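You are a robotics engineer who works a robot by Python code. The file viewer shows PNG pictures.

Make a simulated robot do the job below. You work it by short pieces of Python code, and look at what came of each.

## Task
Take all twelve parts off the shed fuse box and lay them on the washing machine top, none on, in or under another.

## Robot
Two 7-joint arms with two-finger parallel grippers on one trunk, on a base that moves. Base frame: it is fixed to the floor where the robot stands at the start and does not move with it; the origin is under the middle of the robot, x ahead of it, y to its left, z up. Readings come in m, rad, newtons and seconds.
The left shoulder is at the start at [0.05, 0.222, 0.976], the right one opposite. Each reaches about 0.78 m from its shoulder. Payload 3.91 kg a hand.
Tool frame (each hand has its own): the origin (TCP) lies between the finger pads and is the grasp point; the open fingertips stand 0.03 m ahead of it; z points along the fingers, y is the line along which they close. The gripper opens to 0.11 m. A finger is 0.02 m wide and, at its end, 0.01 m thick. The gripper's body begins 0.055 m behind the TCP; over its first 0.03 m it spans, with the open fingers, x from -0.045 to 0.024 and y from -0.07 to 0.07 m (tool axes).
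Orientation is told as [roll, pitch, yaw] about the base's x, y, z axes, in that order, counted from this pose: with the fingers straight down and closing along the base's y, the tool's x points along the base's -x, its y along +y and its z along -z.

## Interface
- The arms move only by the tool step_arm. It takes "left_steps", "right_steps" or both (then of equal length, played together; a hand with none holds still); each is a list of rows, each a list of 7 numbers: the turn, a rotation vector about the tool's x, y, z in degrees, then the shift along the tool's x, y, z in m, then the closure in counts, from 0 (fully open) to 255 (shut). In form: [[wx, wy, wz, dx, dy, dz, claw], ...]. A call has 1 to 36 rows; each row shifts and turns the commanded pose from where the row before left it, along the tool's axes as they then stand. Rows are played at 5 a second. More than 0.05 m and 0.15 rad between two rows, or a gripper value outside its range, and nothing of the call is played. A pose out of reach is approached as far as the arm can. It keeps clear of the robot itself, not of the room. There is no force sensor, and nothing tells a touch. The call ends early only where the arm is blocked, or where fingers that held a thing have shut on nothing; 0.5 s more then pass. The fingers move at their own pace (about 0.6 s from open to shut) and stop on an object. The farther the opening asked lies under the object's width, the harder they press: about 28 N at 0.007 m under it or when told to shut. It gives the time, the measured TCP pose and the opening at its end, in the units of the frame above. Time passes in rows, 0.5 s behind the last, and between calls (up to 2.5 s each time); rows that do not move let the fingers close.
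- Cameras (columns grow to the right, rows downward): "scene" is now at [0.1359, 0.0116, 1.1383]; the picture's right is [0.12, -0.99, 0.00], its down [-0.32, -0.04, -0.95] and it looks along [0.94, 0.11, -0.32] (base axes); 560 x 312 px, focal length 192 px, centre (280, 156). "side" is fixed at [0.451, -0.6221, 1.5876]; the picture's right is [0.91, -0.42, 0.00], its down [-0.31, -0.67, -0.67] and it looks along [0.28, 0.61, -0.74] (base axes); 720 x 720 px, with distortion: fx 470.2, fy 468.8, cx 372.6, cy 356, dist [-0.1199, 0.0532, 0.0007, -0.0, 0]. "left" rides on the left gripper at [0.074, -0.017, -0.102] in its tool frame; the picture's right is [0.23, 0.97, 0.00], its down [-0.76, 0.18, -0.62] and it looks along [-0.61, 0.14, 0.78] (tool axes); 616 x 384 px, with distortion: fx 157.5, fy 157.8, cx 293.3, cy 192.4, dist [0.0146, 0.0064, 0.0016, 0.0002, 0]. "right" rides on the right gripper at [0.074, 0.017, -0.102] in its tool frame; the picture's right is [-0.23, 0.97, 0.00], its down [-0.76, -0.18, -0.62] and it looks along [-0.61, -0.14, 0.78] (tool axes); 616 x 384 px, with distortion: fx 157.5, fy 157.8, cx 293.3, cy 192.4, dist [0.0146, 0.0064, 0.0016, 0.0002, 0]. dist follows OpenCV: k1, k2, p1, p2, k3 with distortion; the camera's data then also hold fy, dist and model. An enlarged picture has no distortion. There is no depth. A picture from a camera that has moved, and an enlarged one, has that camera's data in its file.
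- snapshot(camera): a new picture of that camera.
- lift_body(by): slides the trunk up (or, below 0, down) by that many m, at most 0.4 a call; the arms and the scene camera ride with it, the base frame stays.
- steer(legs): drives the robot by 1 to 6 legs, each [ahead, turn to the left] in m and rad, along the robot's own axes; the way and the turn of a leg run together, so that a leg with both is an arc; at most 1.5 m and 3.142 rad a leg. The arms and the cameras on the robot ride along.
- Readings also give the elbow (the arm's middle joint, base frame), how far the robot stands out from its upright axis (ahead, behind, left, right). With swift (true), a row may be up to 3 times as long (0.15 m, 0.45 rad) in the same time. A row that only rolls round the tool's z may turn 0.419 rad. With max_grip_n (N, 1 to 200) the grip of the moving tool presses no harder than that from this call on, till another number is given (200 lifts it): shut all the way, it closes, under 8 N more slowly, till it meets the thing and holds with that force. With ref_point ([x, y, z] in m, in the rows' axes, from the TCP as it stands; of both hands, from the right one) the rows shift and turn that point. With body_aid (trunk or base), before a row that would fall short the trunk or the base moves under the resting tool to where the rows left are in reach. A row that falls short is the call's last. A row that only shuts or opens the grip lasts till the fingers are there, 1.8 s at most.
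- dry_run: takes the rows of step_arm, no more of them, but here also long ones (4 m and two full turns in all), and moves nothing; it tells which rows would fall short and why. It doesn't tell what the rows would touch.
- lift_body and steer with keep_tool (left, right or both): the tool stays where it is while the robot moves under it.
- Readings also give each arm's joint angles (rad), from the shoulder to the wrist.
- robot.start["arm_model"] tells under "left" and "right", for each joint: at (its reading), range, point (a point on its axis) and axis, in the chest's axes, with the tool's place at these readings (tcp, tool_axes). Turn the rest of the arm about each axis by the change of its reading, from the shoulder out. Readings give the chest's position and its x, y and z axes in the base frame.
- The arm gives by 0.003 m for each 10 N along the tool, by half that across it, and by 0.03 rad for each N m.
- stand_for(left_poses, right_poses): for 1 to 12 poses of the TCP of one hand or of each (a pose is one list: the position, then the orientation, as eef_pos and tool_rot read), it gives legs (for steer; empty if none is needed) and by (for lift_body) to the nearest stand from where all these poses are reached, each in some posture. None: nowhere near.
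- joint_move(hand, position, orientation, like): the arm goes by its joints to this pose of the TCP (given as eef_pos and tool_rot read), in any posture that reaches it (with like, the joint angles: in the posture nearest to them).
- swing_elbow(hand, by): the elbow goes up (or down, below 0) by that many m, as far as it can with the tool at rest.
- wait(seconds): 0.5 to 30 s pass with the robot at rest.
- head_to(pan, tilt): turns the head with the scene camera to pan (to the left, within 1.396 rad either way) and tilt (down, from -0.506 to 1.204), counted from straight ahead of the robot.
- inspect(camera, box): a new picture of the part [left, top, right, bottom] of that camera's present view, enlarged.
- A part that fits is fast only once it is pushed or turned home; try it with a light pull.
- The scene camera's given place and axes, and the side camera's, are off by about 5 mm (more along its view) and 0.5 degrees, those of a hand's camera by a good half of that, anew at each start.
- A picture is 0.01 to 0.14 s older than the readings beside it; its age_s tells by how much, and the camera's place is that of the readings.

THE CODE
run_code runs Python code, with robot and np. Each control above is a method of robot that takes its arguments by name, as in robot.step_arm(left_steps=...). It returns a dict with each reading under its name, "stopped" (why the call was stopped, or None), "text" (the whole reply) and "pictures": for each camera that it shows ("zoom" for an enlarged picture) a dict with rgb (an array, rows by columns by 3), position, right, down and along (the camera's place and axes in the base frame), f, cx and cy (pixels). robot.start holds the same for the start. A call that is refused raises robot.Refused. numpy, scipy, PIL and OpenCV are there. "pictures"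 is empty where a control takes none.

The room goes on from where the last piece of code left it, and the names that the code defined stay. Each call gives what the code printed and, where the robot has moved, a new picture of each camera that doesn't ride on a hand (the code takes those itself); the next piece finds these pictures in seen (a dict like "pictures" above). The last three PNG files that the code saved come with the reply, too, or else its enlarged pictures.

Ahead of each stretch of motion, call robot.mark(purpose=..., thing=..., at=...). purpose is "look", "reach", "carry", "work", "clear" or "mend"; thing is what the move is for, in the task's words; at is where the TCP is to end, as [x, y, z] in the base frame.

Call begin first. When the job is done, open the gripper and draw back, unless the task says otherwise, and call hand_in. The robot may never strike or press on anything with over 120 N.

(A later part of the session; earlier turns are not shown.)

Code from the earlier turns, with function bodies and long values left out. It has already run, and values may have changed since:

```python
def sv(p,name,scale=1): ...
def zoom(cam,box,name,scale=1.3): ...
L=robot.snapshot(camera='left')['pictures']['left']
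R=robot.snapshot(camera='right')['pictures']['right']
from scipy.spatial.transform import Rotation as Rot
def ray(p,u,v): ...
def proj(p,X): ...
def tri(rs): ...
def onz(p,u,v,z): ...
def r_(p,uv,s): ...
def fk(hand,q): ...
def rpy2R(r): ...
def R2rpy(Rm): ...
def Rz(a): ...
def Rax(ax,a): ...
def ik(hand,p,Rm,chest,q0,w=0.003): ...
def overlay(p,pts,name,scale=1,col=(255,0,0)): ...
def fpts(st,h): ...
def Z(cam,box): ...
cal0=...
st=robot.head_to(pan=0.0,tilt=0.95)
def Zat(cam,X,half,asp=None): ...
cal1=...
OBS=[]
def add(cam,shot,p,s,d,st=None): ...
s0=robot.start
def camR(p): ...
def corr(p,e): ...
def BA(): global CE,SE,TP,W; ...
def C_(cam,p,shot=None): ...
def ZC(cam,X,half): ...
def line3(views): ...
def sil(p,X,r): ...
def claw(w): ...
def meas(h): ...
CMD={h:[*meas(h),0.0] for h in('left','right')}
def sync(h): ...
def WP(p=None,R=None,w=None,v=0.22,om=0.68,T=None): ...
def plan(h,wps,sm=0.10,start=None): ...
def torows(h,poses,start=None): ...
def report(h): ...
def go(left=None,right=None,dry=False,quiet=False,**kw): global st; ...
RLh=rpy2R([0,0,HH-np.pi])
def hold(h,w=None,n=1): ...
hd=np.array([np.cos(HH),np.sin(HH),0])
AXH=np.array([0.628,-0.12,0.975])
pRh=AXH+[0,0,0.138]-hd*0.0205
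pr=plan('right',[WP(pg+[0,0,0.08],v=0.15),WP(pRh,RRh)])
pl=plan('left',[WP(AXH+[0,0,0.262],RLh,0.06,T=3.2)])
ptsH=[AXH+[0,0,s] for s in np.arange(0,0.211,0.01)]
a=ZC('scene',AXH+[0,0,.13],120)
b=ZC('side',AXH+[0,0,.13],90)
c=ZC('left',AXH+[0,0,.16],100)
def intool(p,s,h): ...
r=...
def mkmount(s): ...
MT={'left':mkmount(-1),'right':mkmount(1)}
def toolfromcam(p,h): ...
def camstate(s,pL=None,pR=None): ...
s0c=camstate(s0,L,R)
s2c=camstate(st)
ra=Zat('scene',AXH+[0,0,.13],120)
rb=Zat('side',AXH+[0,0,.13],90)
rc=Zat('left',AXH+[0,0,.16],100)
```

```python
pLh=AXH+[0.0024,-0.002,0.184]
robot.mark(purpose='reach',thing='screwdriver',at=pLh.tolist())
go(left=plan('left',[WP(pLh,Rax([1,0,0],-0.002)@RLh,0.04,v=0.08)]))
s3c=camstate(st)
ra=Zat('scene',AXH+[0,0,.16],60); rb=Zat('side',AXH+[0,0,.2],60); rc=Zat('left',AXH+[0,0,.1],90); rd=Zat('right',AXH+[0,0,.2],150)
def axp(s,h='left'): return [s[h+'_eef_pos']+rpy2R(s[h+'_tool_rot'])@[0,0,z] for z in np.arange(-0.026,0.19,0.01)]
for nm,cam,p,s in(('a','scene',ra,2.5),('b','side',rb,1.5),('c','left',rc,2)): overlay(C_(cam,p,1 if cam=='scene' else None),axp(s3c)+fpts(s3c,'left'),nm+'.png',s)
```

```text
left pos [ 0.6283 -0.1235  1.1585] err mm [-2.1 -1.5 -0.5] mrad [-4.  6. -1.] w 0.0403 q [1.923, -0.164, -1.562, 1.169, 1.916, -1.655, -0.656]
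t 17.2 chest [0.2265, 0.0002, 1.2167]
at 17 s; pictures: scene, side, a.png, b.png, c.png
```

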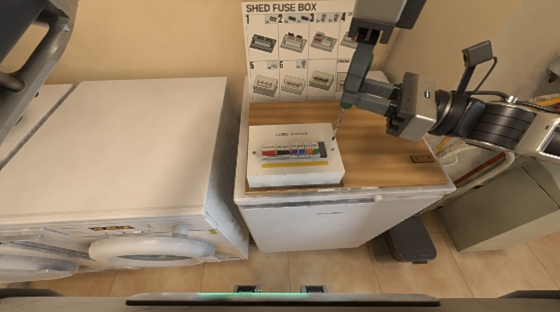

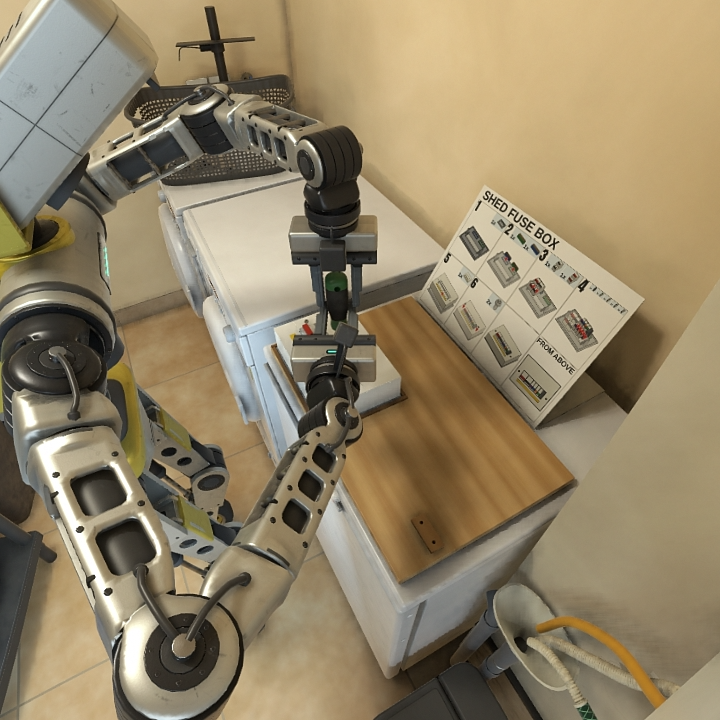

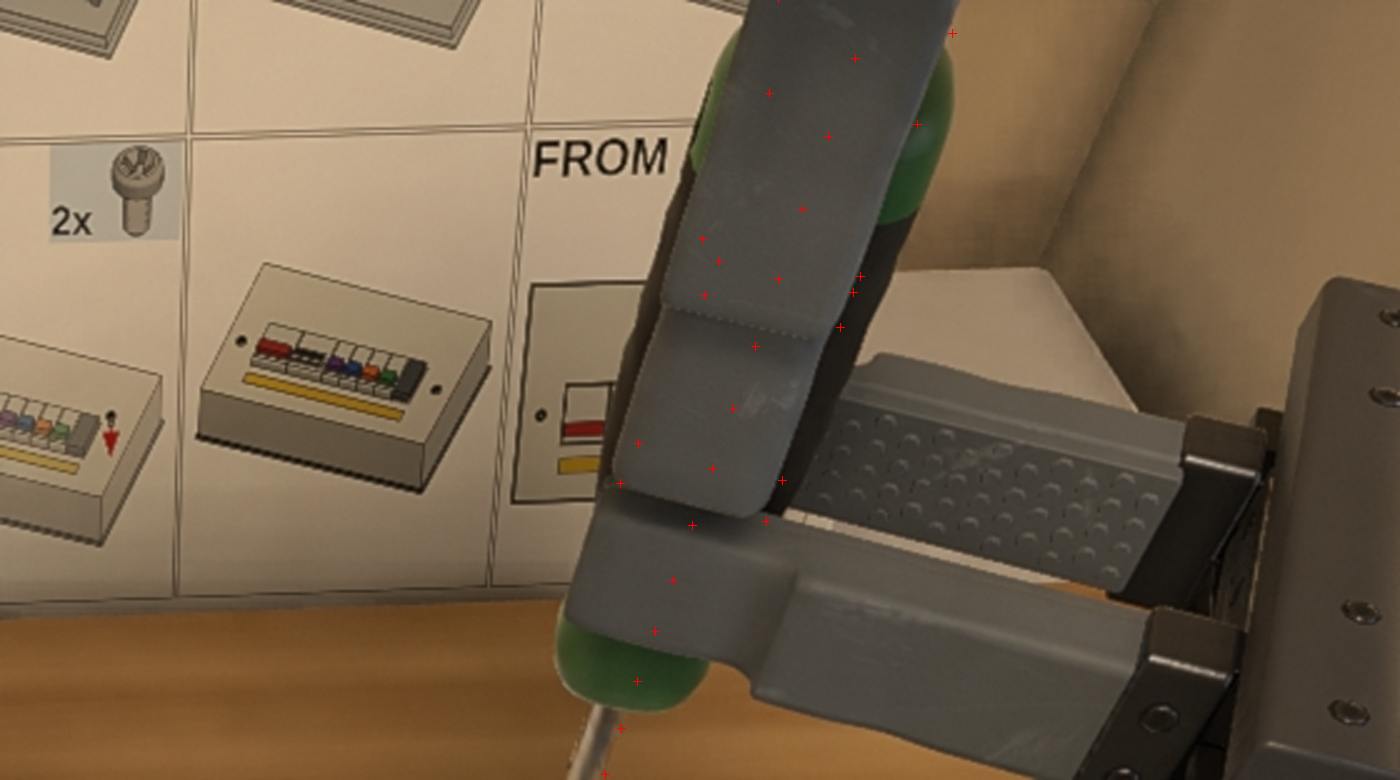

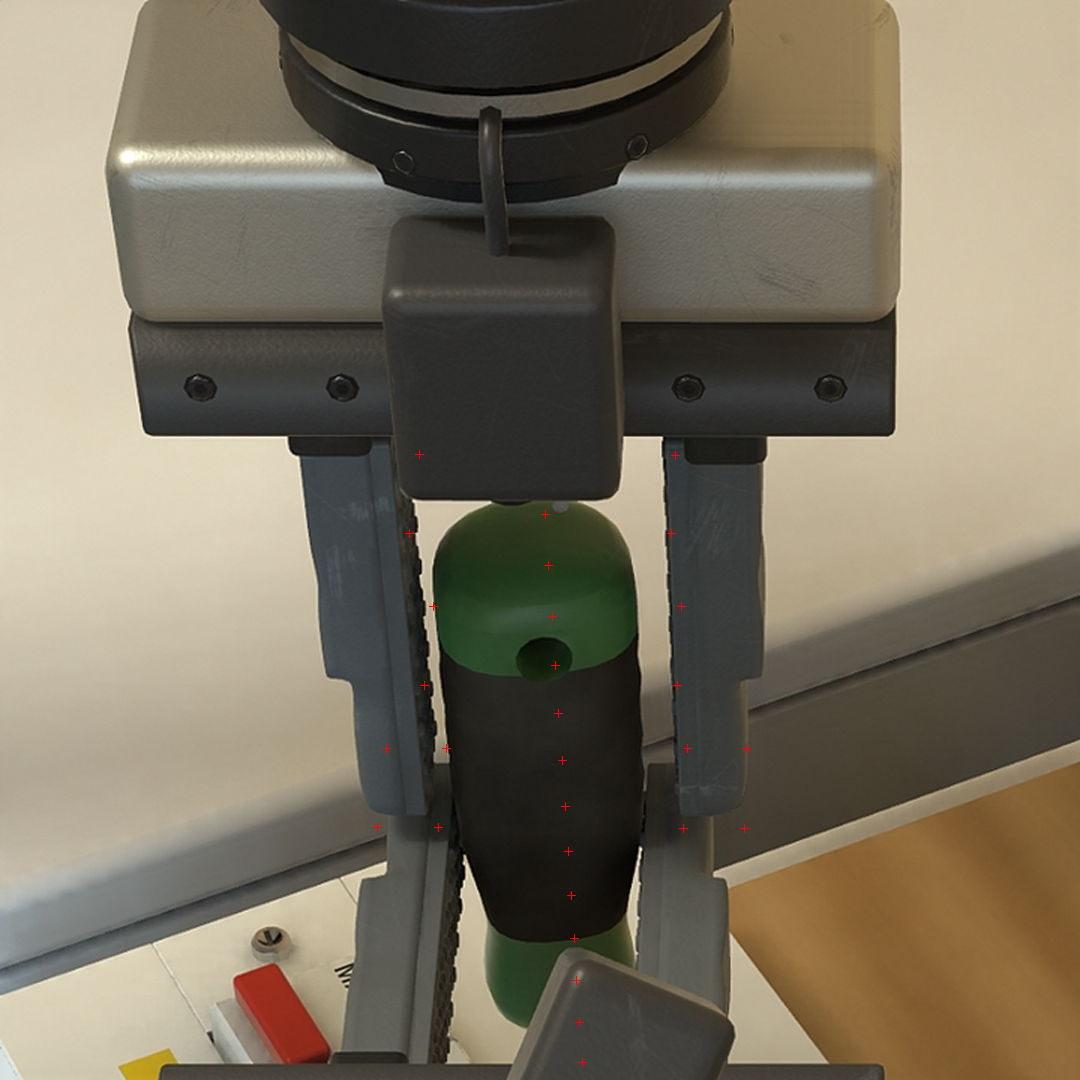

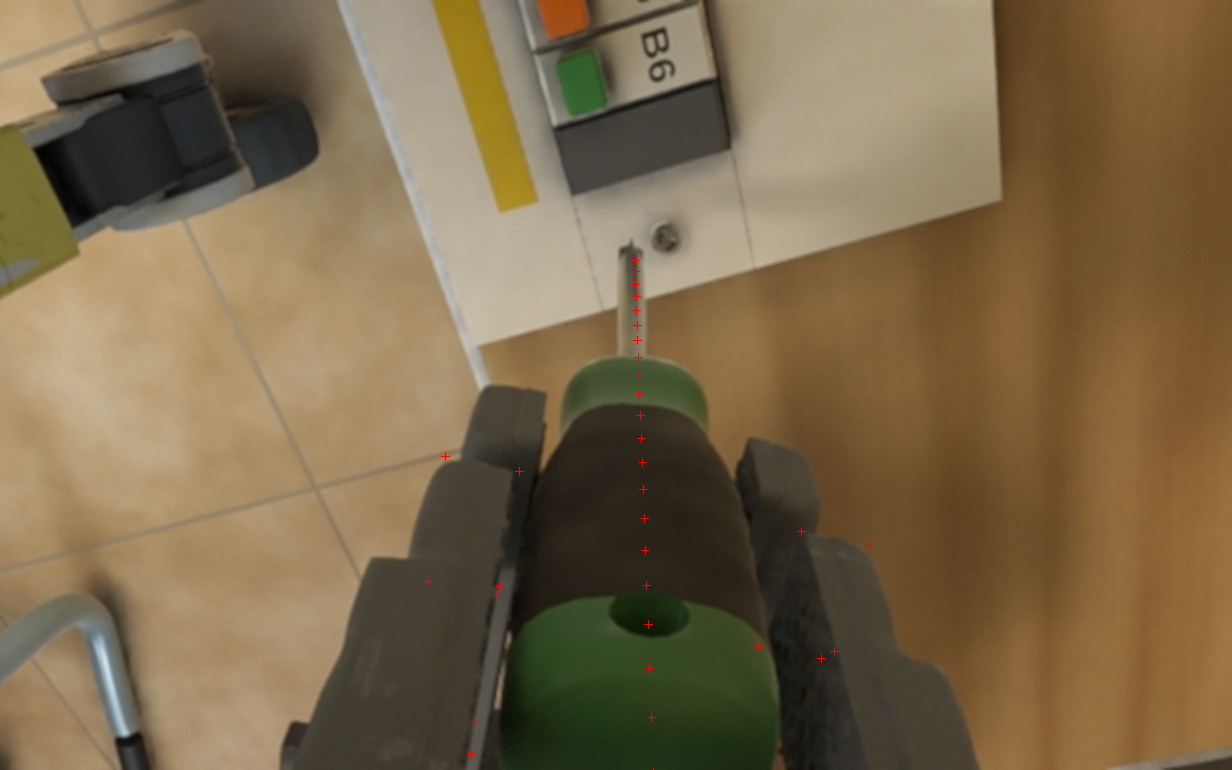

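```python
def toolcam(p,h):
    q=dict(p); q['position']=MT[h][0]; q['right'],q['down'],q['along']=MT[h][1].T; return corr(q,CE[h])
def onzs(p,uv,s,z): 
    o,d=r_(p,uv,s); return o+d*(z-o[2])/d[2]
tc=toolcam(rc,'left')
print('tip',onzs(tc,(630,240),2,0.184),'hole',onzs(tc,(650,614),2,-0.0076),'collar edge',onzs(tc,(634,356),2,0.184-0.107))
print(s3c['left_eef_pos'],s3c['left_tool_rot'],s3c['right_eef_pos'])
cs=C_('scene',ra,1); 
def onplane(p,uv,s,X0,n): 
    o,d=r_(p,uv,s); return o+d*((X0-o)@n)/(d@n)
lat=np.cross(hd,[0,0,1.])
for nm,uv,off in [('shaft',(583,778),0),('shaft',(606,708),0),('collar',(632,660),0),('handle',(803,200),0),('handle',(765,300),0),('fL',(664,300),-.0335),('fR',(815,338),-.0335),('ftip',(688,500),-.031)]:
    X=onplane(cs,uv,2.5,AXH+lat*off,lat); print(nm,round((X-AXH)@hd*1000,1),X[2])
overlay(C_('right',rd),axp(s3c)+fpts(s3c,'left')+fpts(s3c,'right'),'a.png',2)
re=Zat('scene',AXH+[0,0,.03],45); overlay(C_('scene',re,1),ptsH+axp(s3c),'b.png',2.5)
```

```text
tip [ 0.0044 -0.0022  0.184 ] hole [ 0.0148 -0.0038 -0.0076] collar edge [ 0.0127 -0.0042  0.077 ]
[ 0.6289 -0.1249  1.1583] [-0.0006 -0.0078 -2.0079] [ 0.6194 -0.1394  1.1124]
shaft -1.8 1.0544496161897268
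shaft -1.6 1.0696663575447636
collar -2.9 1.0800789650094023
handle -3.9 1.1570045724295681
handle -3.6 1.1426416118500173
fL 7.0 1.1585484659906031
fR -11.7 1.1584320758400637
ftip -3.8 1.1309206462952697
at 17 s; pictures: a.png, b.png
```

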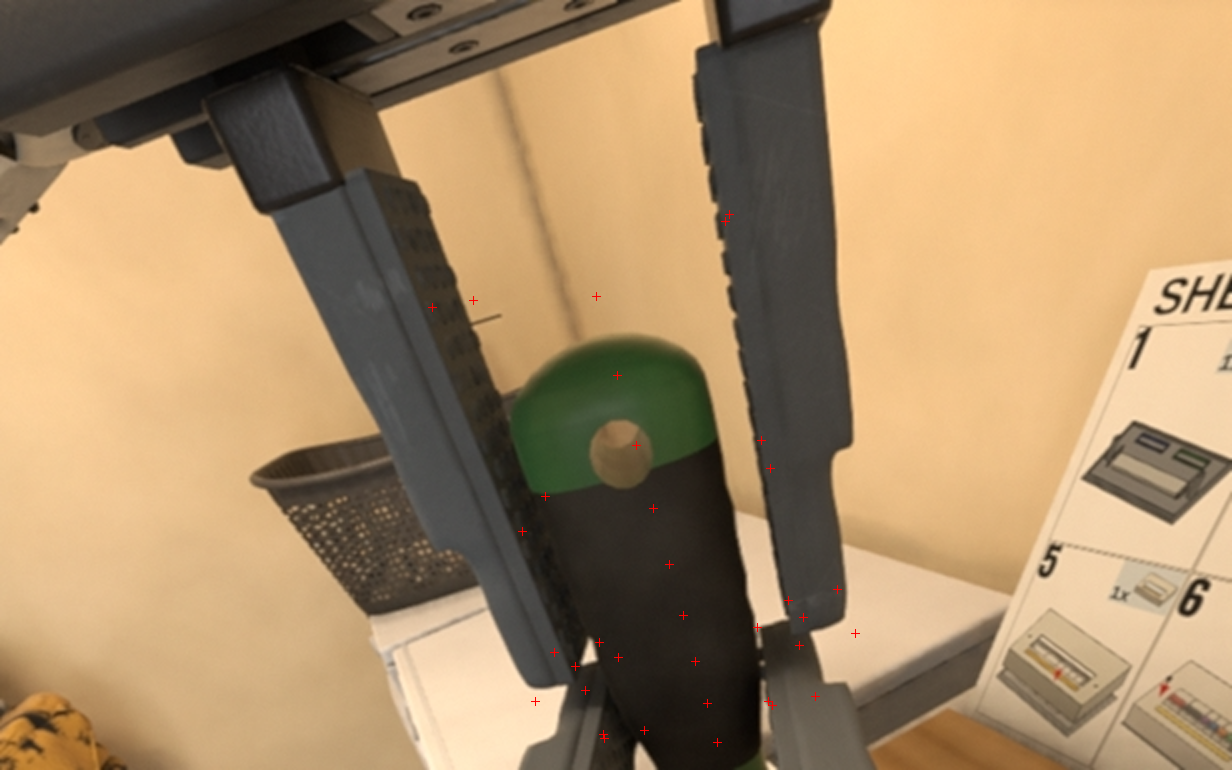

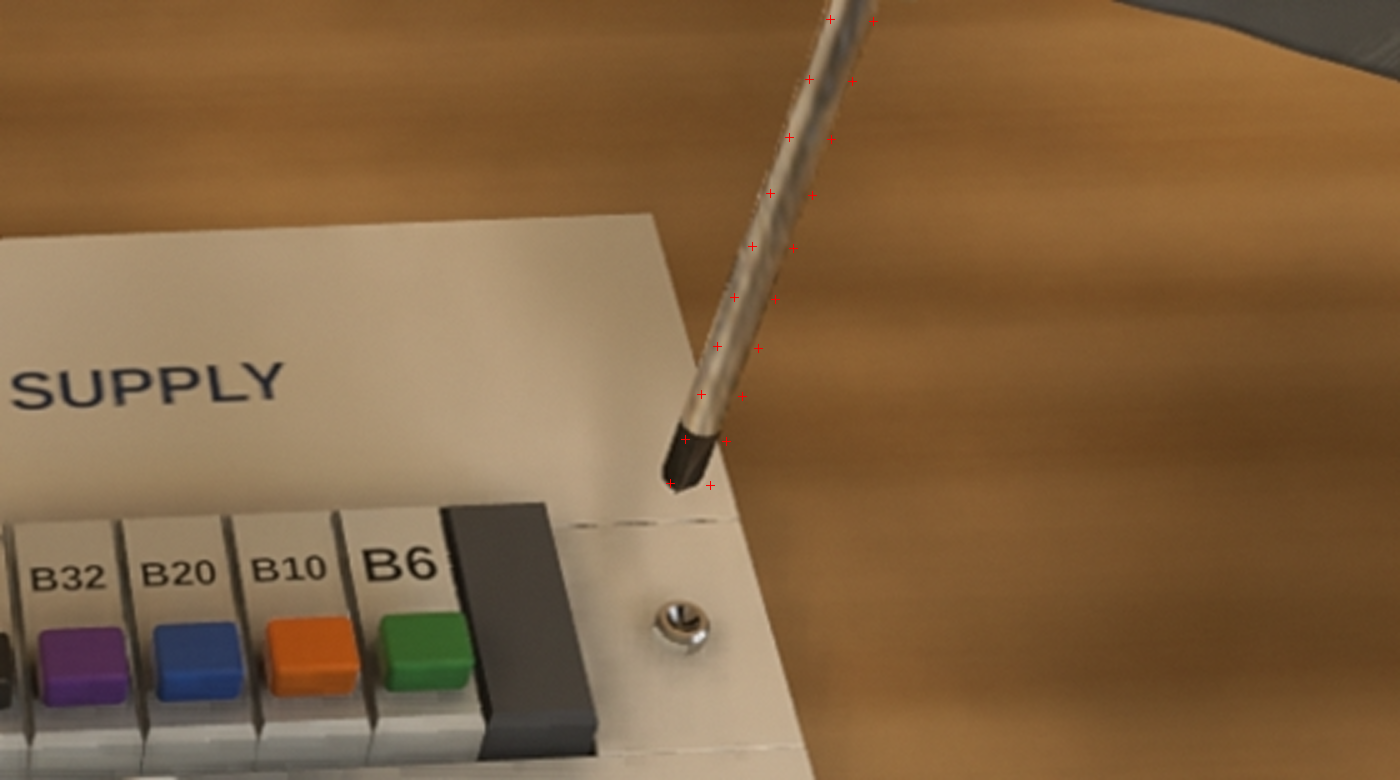

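```python
p,Rm,_=CMD['left']
p1=p+Rm@[-0.0006,-0.0014,0]; R1=Rm@Rax([0,1,0],0.022)
pl=plan('left',[WP(p1,R1,T=0.3)]); pl=pl+[(p1,R1,255.)]
go(left=pl)
rc=Zat('left',AXH+[0,0,.1],90); s3c=camstate(st)
overlay(C_('left',rc),axp(s3c)+fpts(s3c,'left'),'a.png',2)
HO=dict(left=list(CMD['left']),right=list(CMD['right']),st=st,sc=s3c)
```

```text
left pos [ 0.6278 -0.122   1.1595] err mm [-1.1 -0.   0.5] mrad [-2.  8. -3.] w 0.0328 q [1.929, -0.176, -1.567, 1.161, 1.913, -1.67, -0.656]
t 18.7 chest [0.2265, 0.0002, 1.2167]
at 19 s; pictures: scene, side, a.png
```

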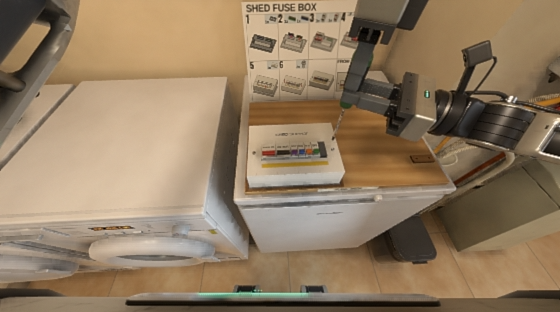

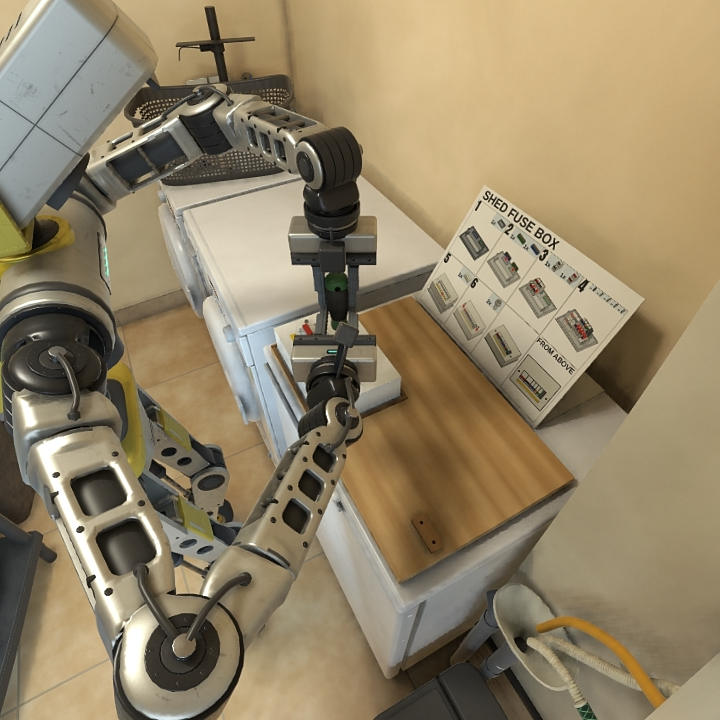

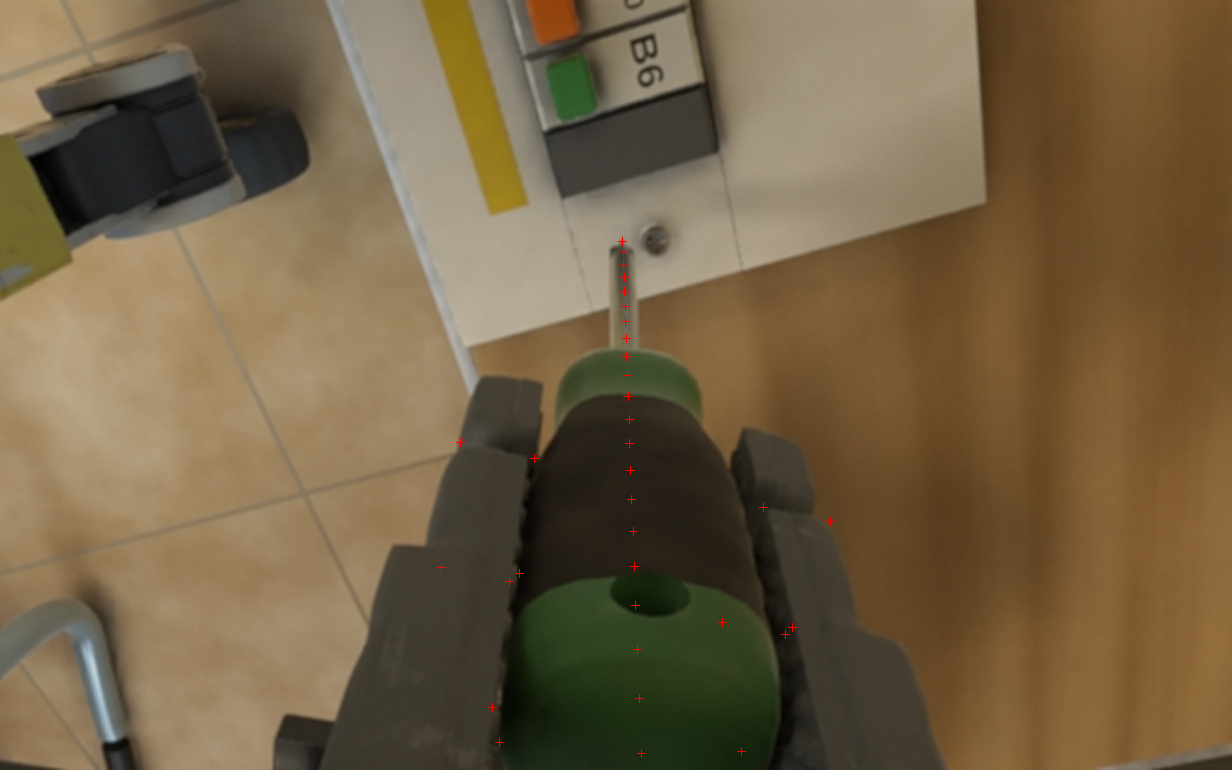

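```python
PSI=0.058
pPark=np.array([0.61,-0.31,1.04])
robot.mark(purpose='clear',thing='screwdriver',at=pPark.tolist())
go(right=hold('right',0.06),quiet=True)
yaw0=PSI-np.pi
RT=Rot.from_rotvec([0.002,-0.005,0]).as_matrix()
def RL(y): return RT@rpy2R([0,0,y])
pS=W['sR']+[0.0015,0.0,0.184+0.005]
robot.mark(purpose='reach',thing='right cover screw',at=pS.tolist())
pr=plan('right',[WP(pRh-hd*0.05,v=0.15),WP(pPark)])
pl=plan('left',[WP(T=0.5),WP(pS,RL(yaw0),v=0.05)])
go(left=pl,right=pr)
def look(X,ex=[]):
    global va,vb,vc,sc
    sc=camstate(st)
    va=Zat('scene',X,17); vb=Zat('side',X,15); vc=Zat('left',X,22)
    t=sc['left_eef_pos']+rpy2R(sc['left_tool_rot'])@[0,0,0.184]; print('tip by cam pose',t,sc['left_tool_rot'])
    for nm,cam,p,s in(('a','scene',va,2),('b','side',vb,1),('c','left',vc,1.5)): overlay(C_(cam,p,1 if cam=='scene' else None),[t]+list(ex),nm+'.png',s)
look(W['sR']+[0,0,.005],[W['sR']])
```

```text
left pos [ 0.6359 -0.1336  1.1188] err mm [-0.9 -0.8 -2.4] mrad [ 1.  2. -0.] w 0.0328 q [1.815, -0.206, -1.555, 1.141, 1.798, -1.641, -1.73]
right pos [ 0.6104 -0.3114  1.0395] err mm [ 0.4 -1.4 -0.5] mrad [-0.  6.  1.] w 0.0597 q [0.965, 1.562, -1.571, 1.758, 0.281, 1.026, -2.274]
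t 22.0 chest [0.2265, 0.0002, 1.2168]
tip by cam pose [ 0.6369 -0.1345  0.937 ] [-0.0037  0.008  -3.0867]
at 22 s; pictures: scene, side, a.png, b.png, c.png
```

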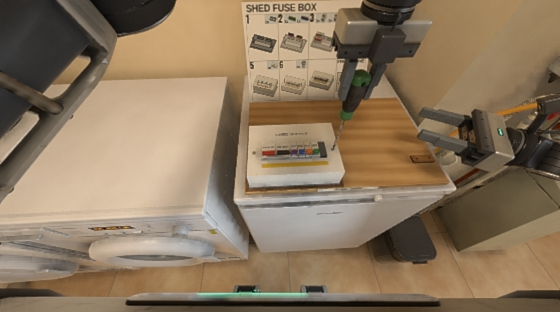

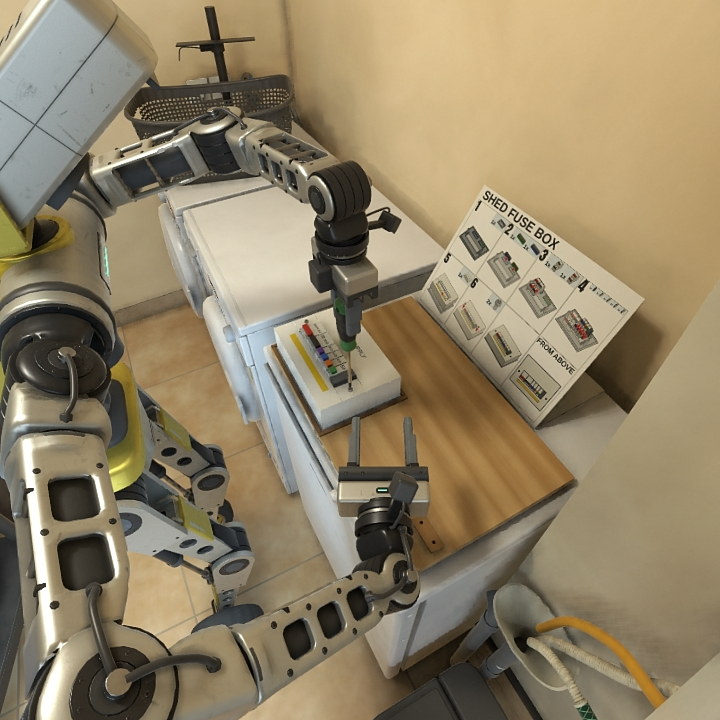

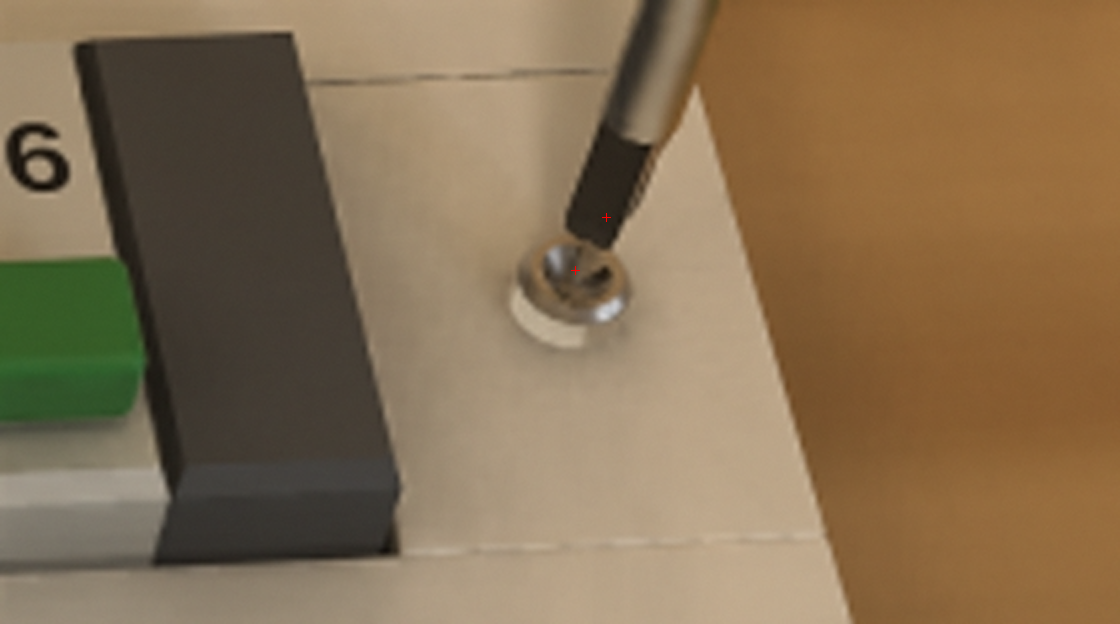

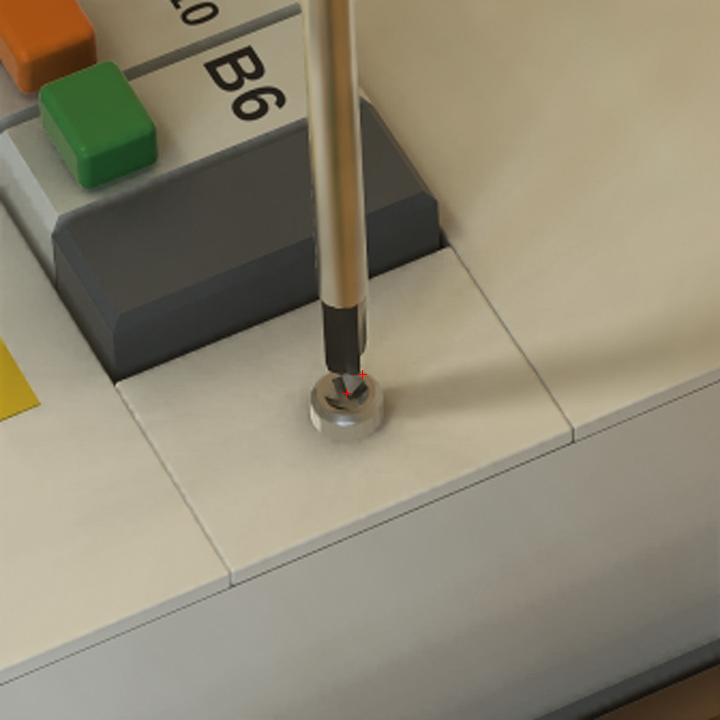

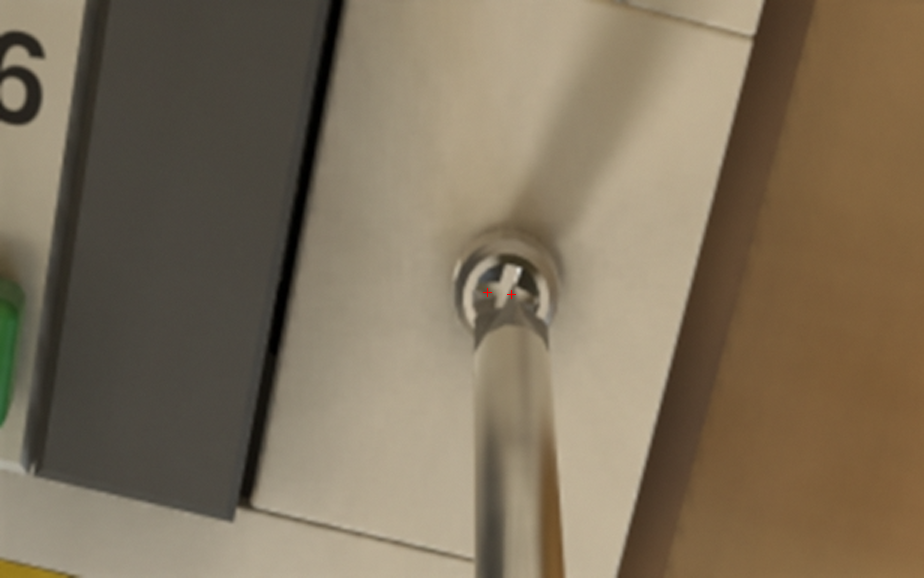

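```python
def offs(a_s,a1,a2,b_s,b1,b2):
    A=C_('scene',va,1);B=C_('side',vb)
    Xs,e=tri([r_(A,a_s,2),r_(B,b_s,1)])
    d,N,bb=line3([(A,2,a1,a2),(B,1,b1,b2)])
    X=np.linalg.solve(np.r_[N,[[0,0,1]]],np.r_[bb,Xs[2]])
    print('screw',Xs,e,'axis',d*np.sign(d[2]),'axis-screw mm',(X-Xs)*1000); return Xs,X
Xs,X=offs((577,273),(590,235),(679,2),(346,393),(344,303),(327,2))
print('blk',tri([r_(C_('scene',va,1),(633,125),2),r_(C_('side',vb),(344,294),1)]))
A=C_('left',vc); print(onzs(A,(505,293),1.5,Xs[2]),onzs(A,(512,305),1.5,Xs[2]+.003))
print(onzs(toolcam(vc,'left'),(512,305),1.5,0.185))
```

```text
screw [ 0.6352 -0.1329  0.9321] [0.1, 0.1] axis [-0.0022 -0.0046  1.    ] axis-screw mm [ 0.4256 -0.1666  0.    ]
blk (array([ 0.6355, -0.1329,  0.9509]), [0.4, 0.4])
[ 0.6356 -0.1343  0.9321] [ 0.6356 -0.1349  0.9351]
[-0.0011  0.0003  0.185 ]
at 22 s; pictures: none, as the robot has not moved
```

```python
pE=CMD['left'][0]+[-0.0003,0.0002,-0.008]
robot.mark(purpose='work',thing='right cover screw',at=pE.tolist())
go(left=plan('left',[WP(pE,v=0.015)]))
look(W['sR']+[0,0,.005],[W['sR']])
```

```text
left pos [ 0.6353 -0.1314  1.1128] err mm [-1.2  1.2 -0.4] mrad [-3. -2.  1.] w 0.0328 q [1.803, -0.194, -1.56, 1.164, 1.787, -1.627, -1.716]
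t 23.5 chest [0.2263, 0.0002, 1.2168]
tip by cam pose [ 0.6364 -0.133   0.9305] [ 0.0009  0.01   -3.0831]
at 23 s; pictures: scene, side, a.png, b.png, c.png
```

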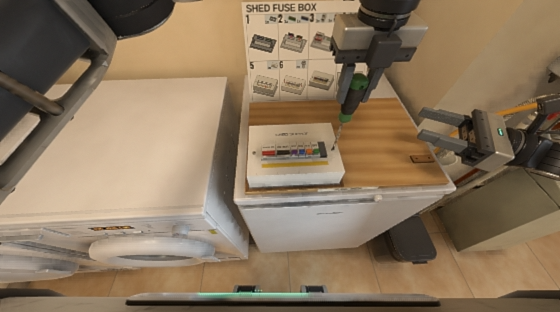

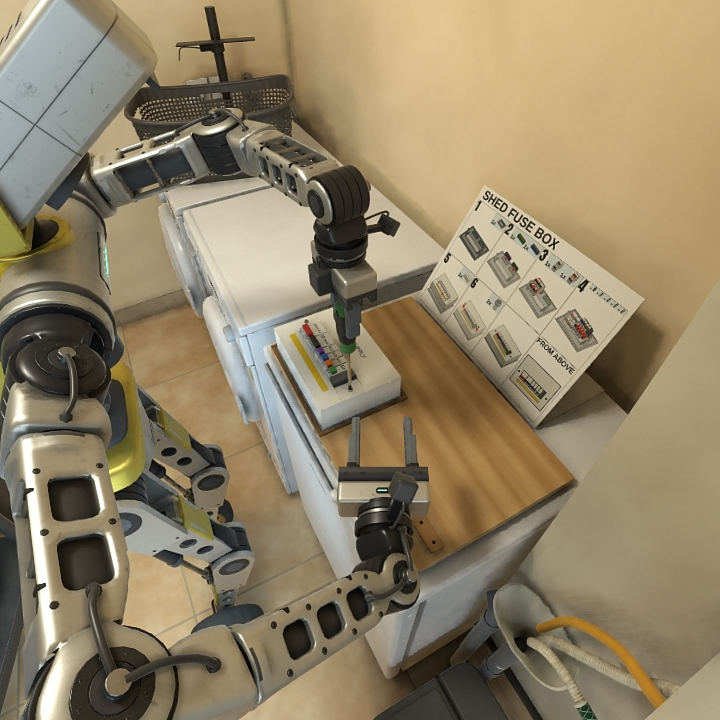

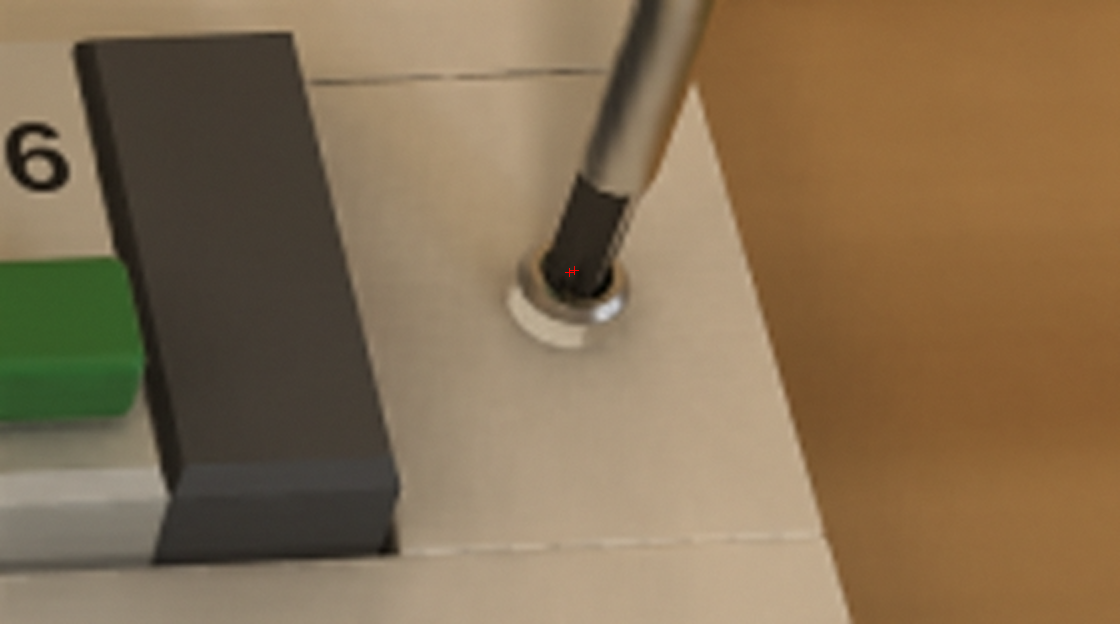

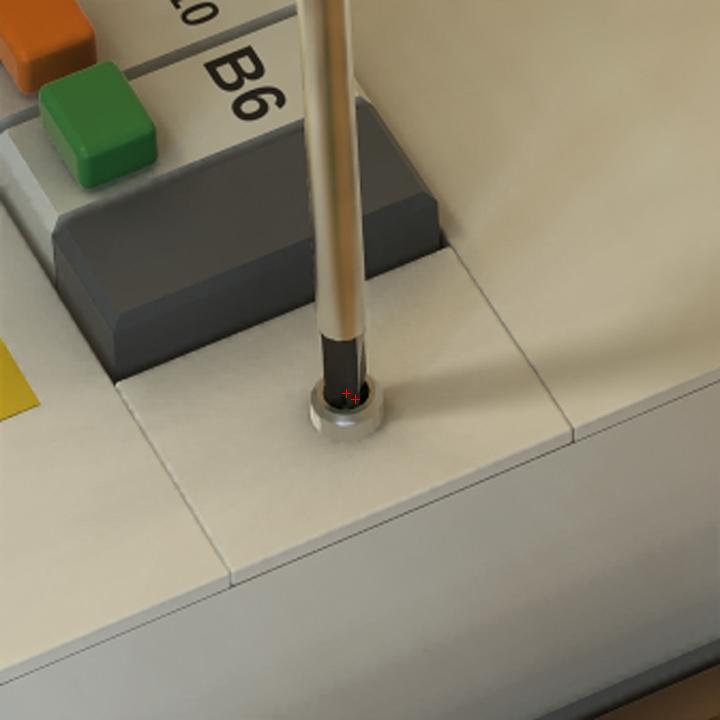

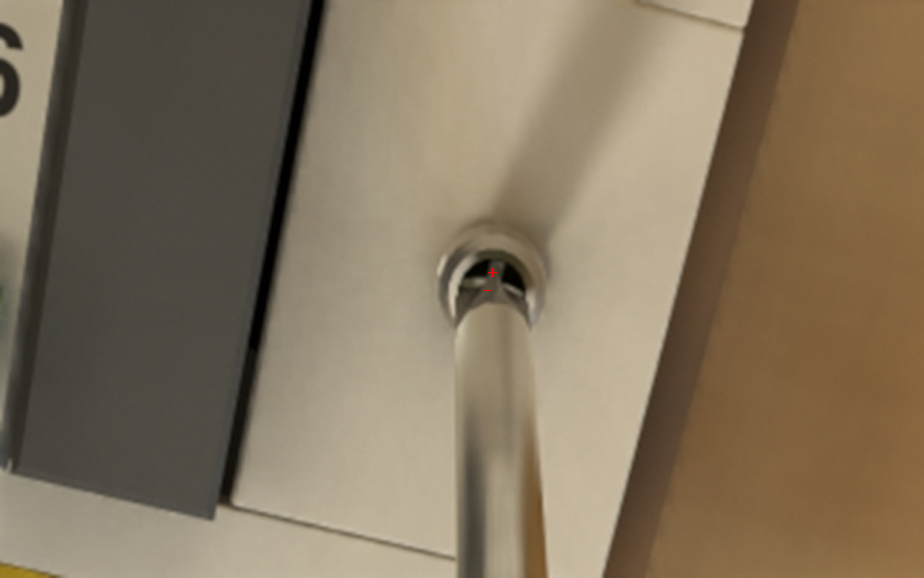

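```python
def roll(ang,start=None,dz=0):
    p,Rm,c=start or CMD['left']; n=int(np.ceil(abs(ang)/0.41))
    return [(p,Rm@Rz(-ang*(i+1)/n),c) for i in range(n)]
vb0=vb; va0=va
go(left=roll(4.45))
look(W['sR']+[0,0,.005],[W['sR']])
```

```text
left pos [ 0.6355 -0.1321  1.1148] err mm [-1.   0.5  1.6] mrad [-7.  1.  7.] w 0.0328 q [2.091, -0.244, -1.946, 1.164, 2.246, -1.358, 2.611]
t 26.4 chest [0.2262, 0.0002, 1.2166]
tip by cam pose [ 0.6349 -0.1337  0.9313] [-0.0053  0.0055  1.3745]
at 26 s; pictures: scene, side, a.png, b.png, c.png
```

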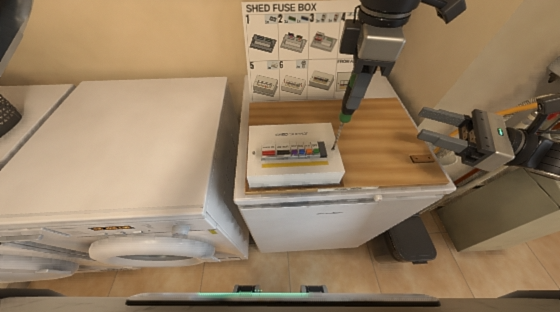

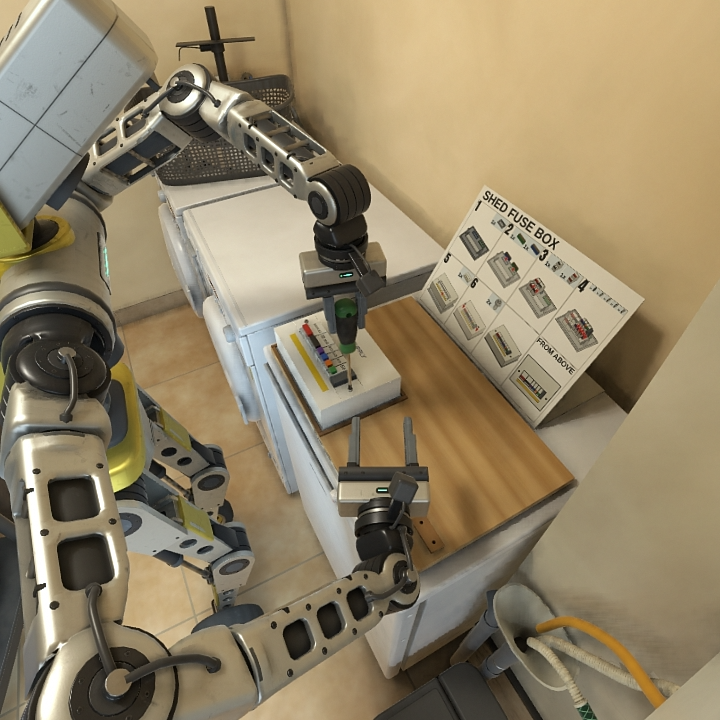

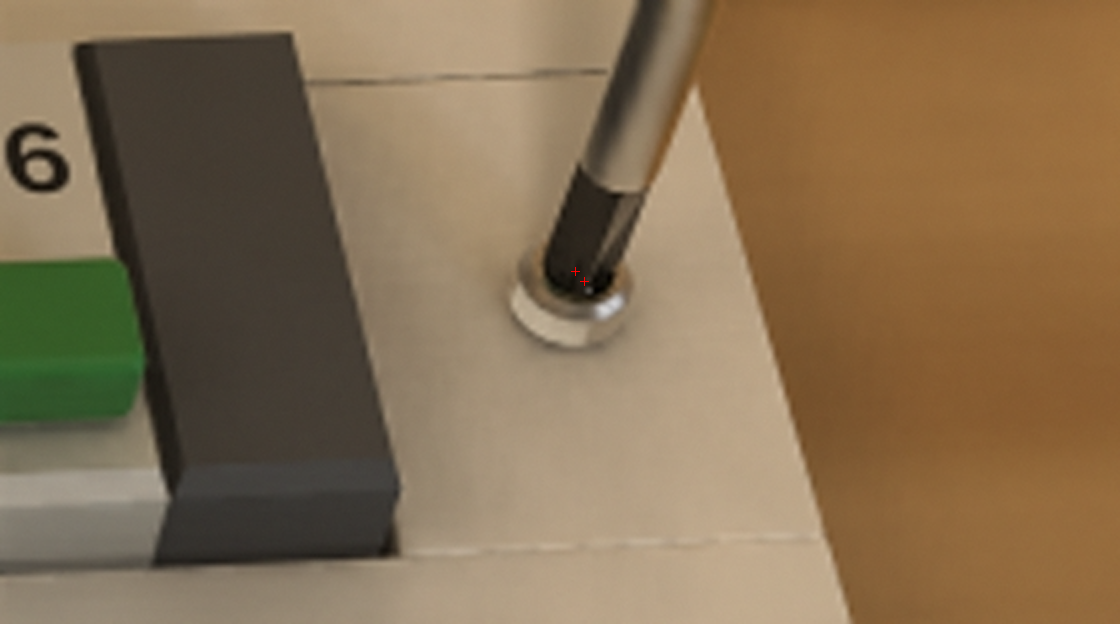

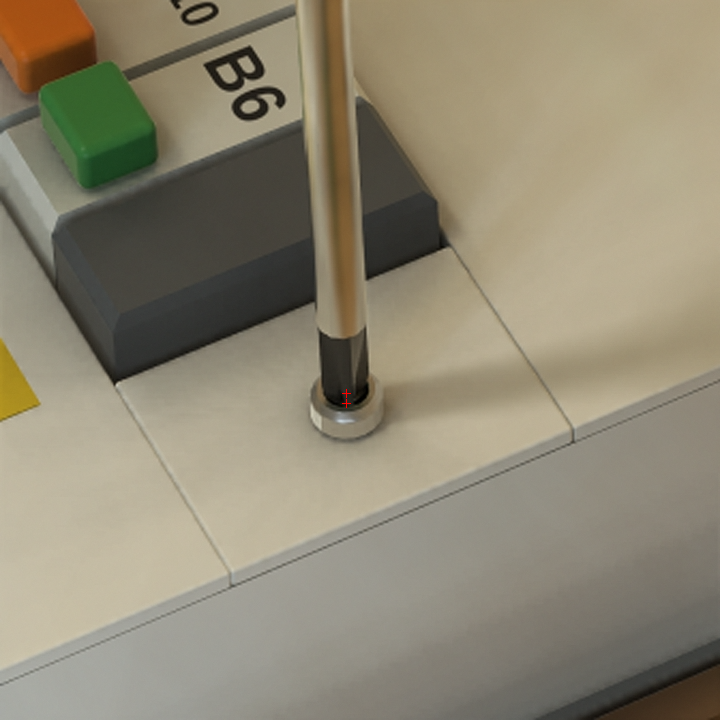

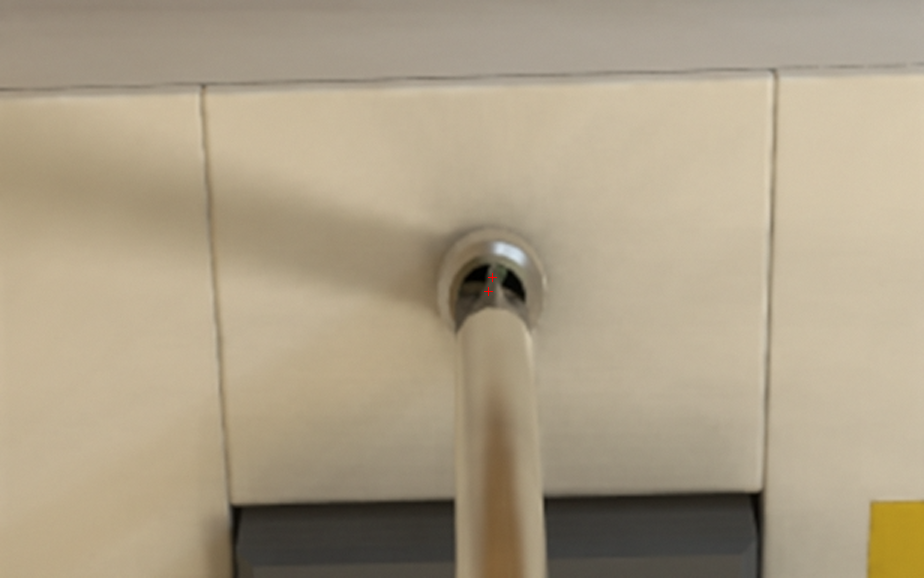

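```python
def zmove(dz,start=None,n=2,dxy=(0,0)):
    p,Rm,c=start or CMD['left']; return [(p+np.array([dxy[0],dxy[1],dz])*(i+1)/n,Rm,c) for i in range(n)]
pl=zmove(0.007); pl+=roll(-1.5*np.pi,pl[-1])
go(left=pl)
look(W['sR']+[0,0,.005],[W['sR']])
```

```text
left pos [ 0.6365 -0.133   1.1202] err mm [ 0.  -0.4 -0. ] mrad [-3.  4. -2.] w 0.0328 q [1.806, -0.199, -1.545, 1.148, 1.789, -1.644, -1.99]
t 29.7 chest [0.2265, 0.0002, 1.2166]
tip by cam pose [ 0.6359 -0.1338  0.9361] [0.0025 0.002  2.9333]
at 30 s; pictures: scene, side, a.png, b.png, c.png
```

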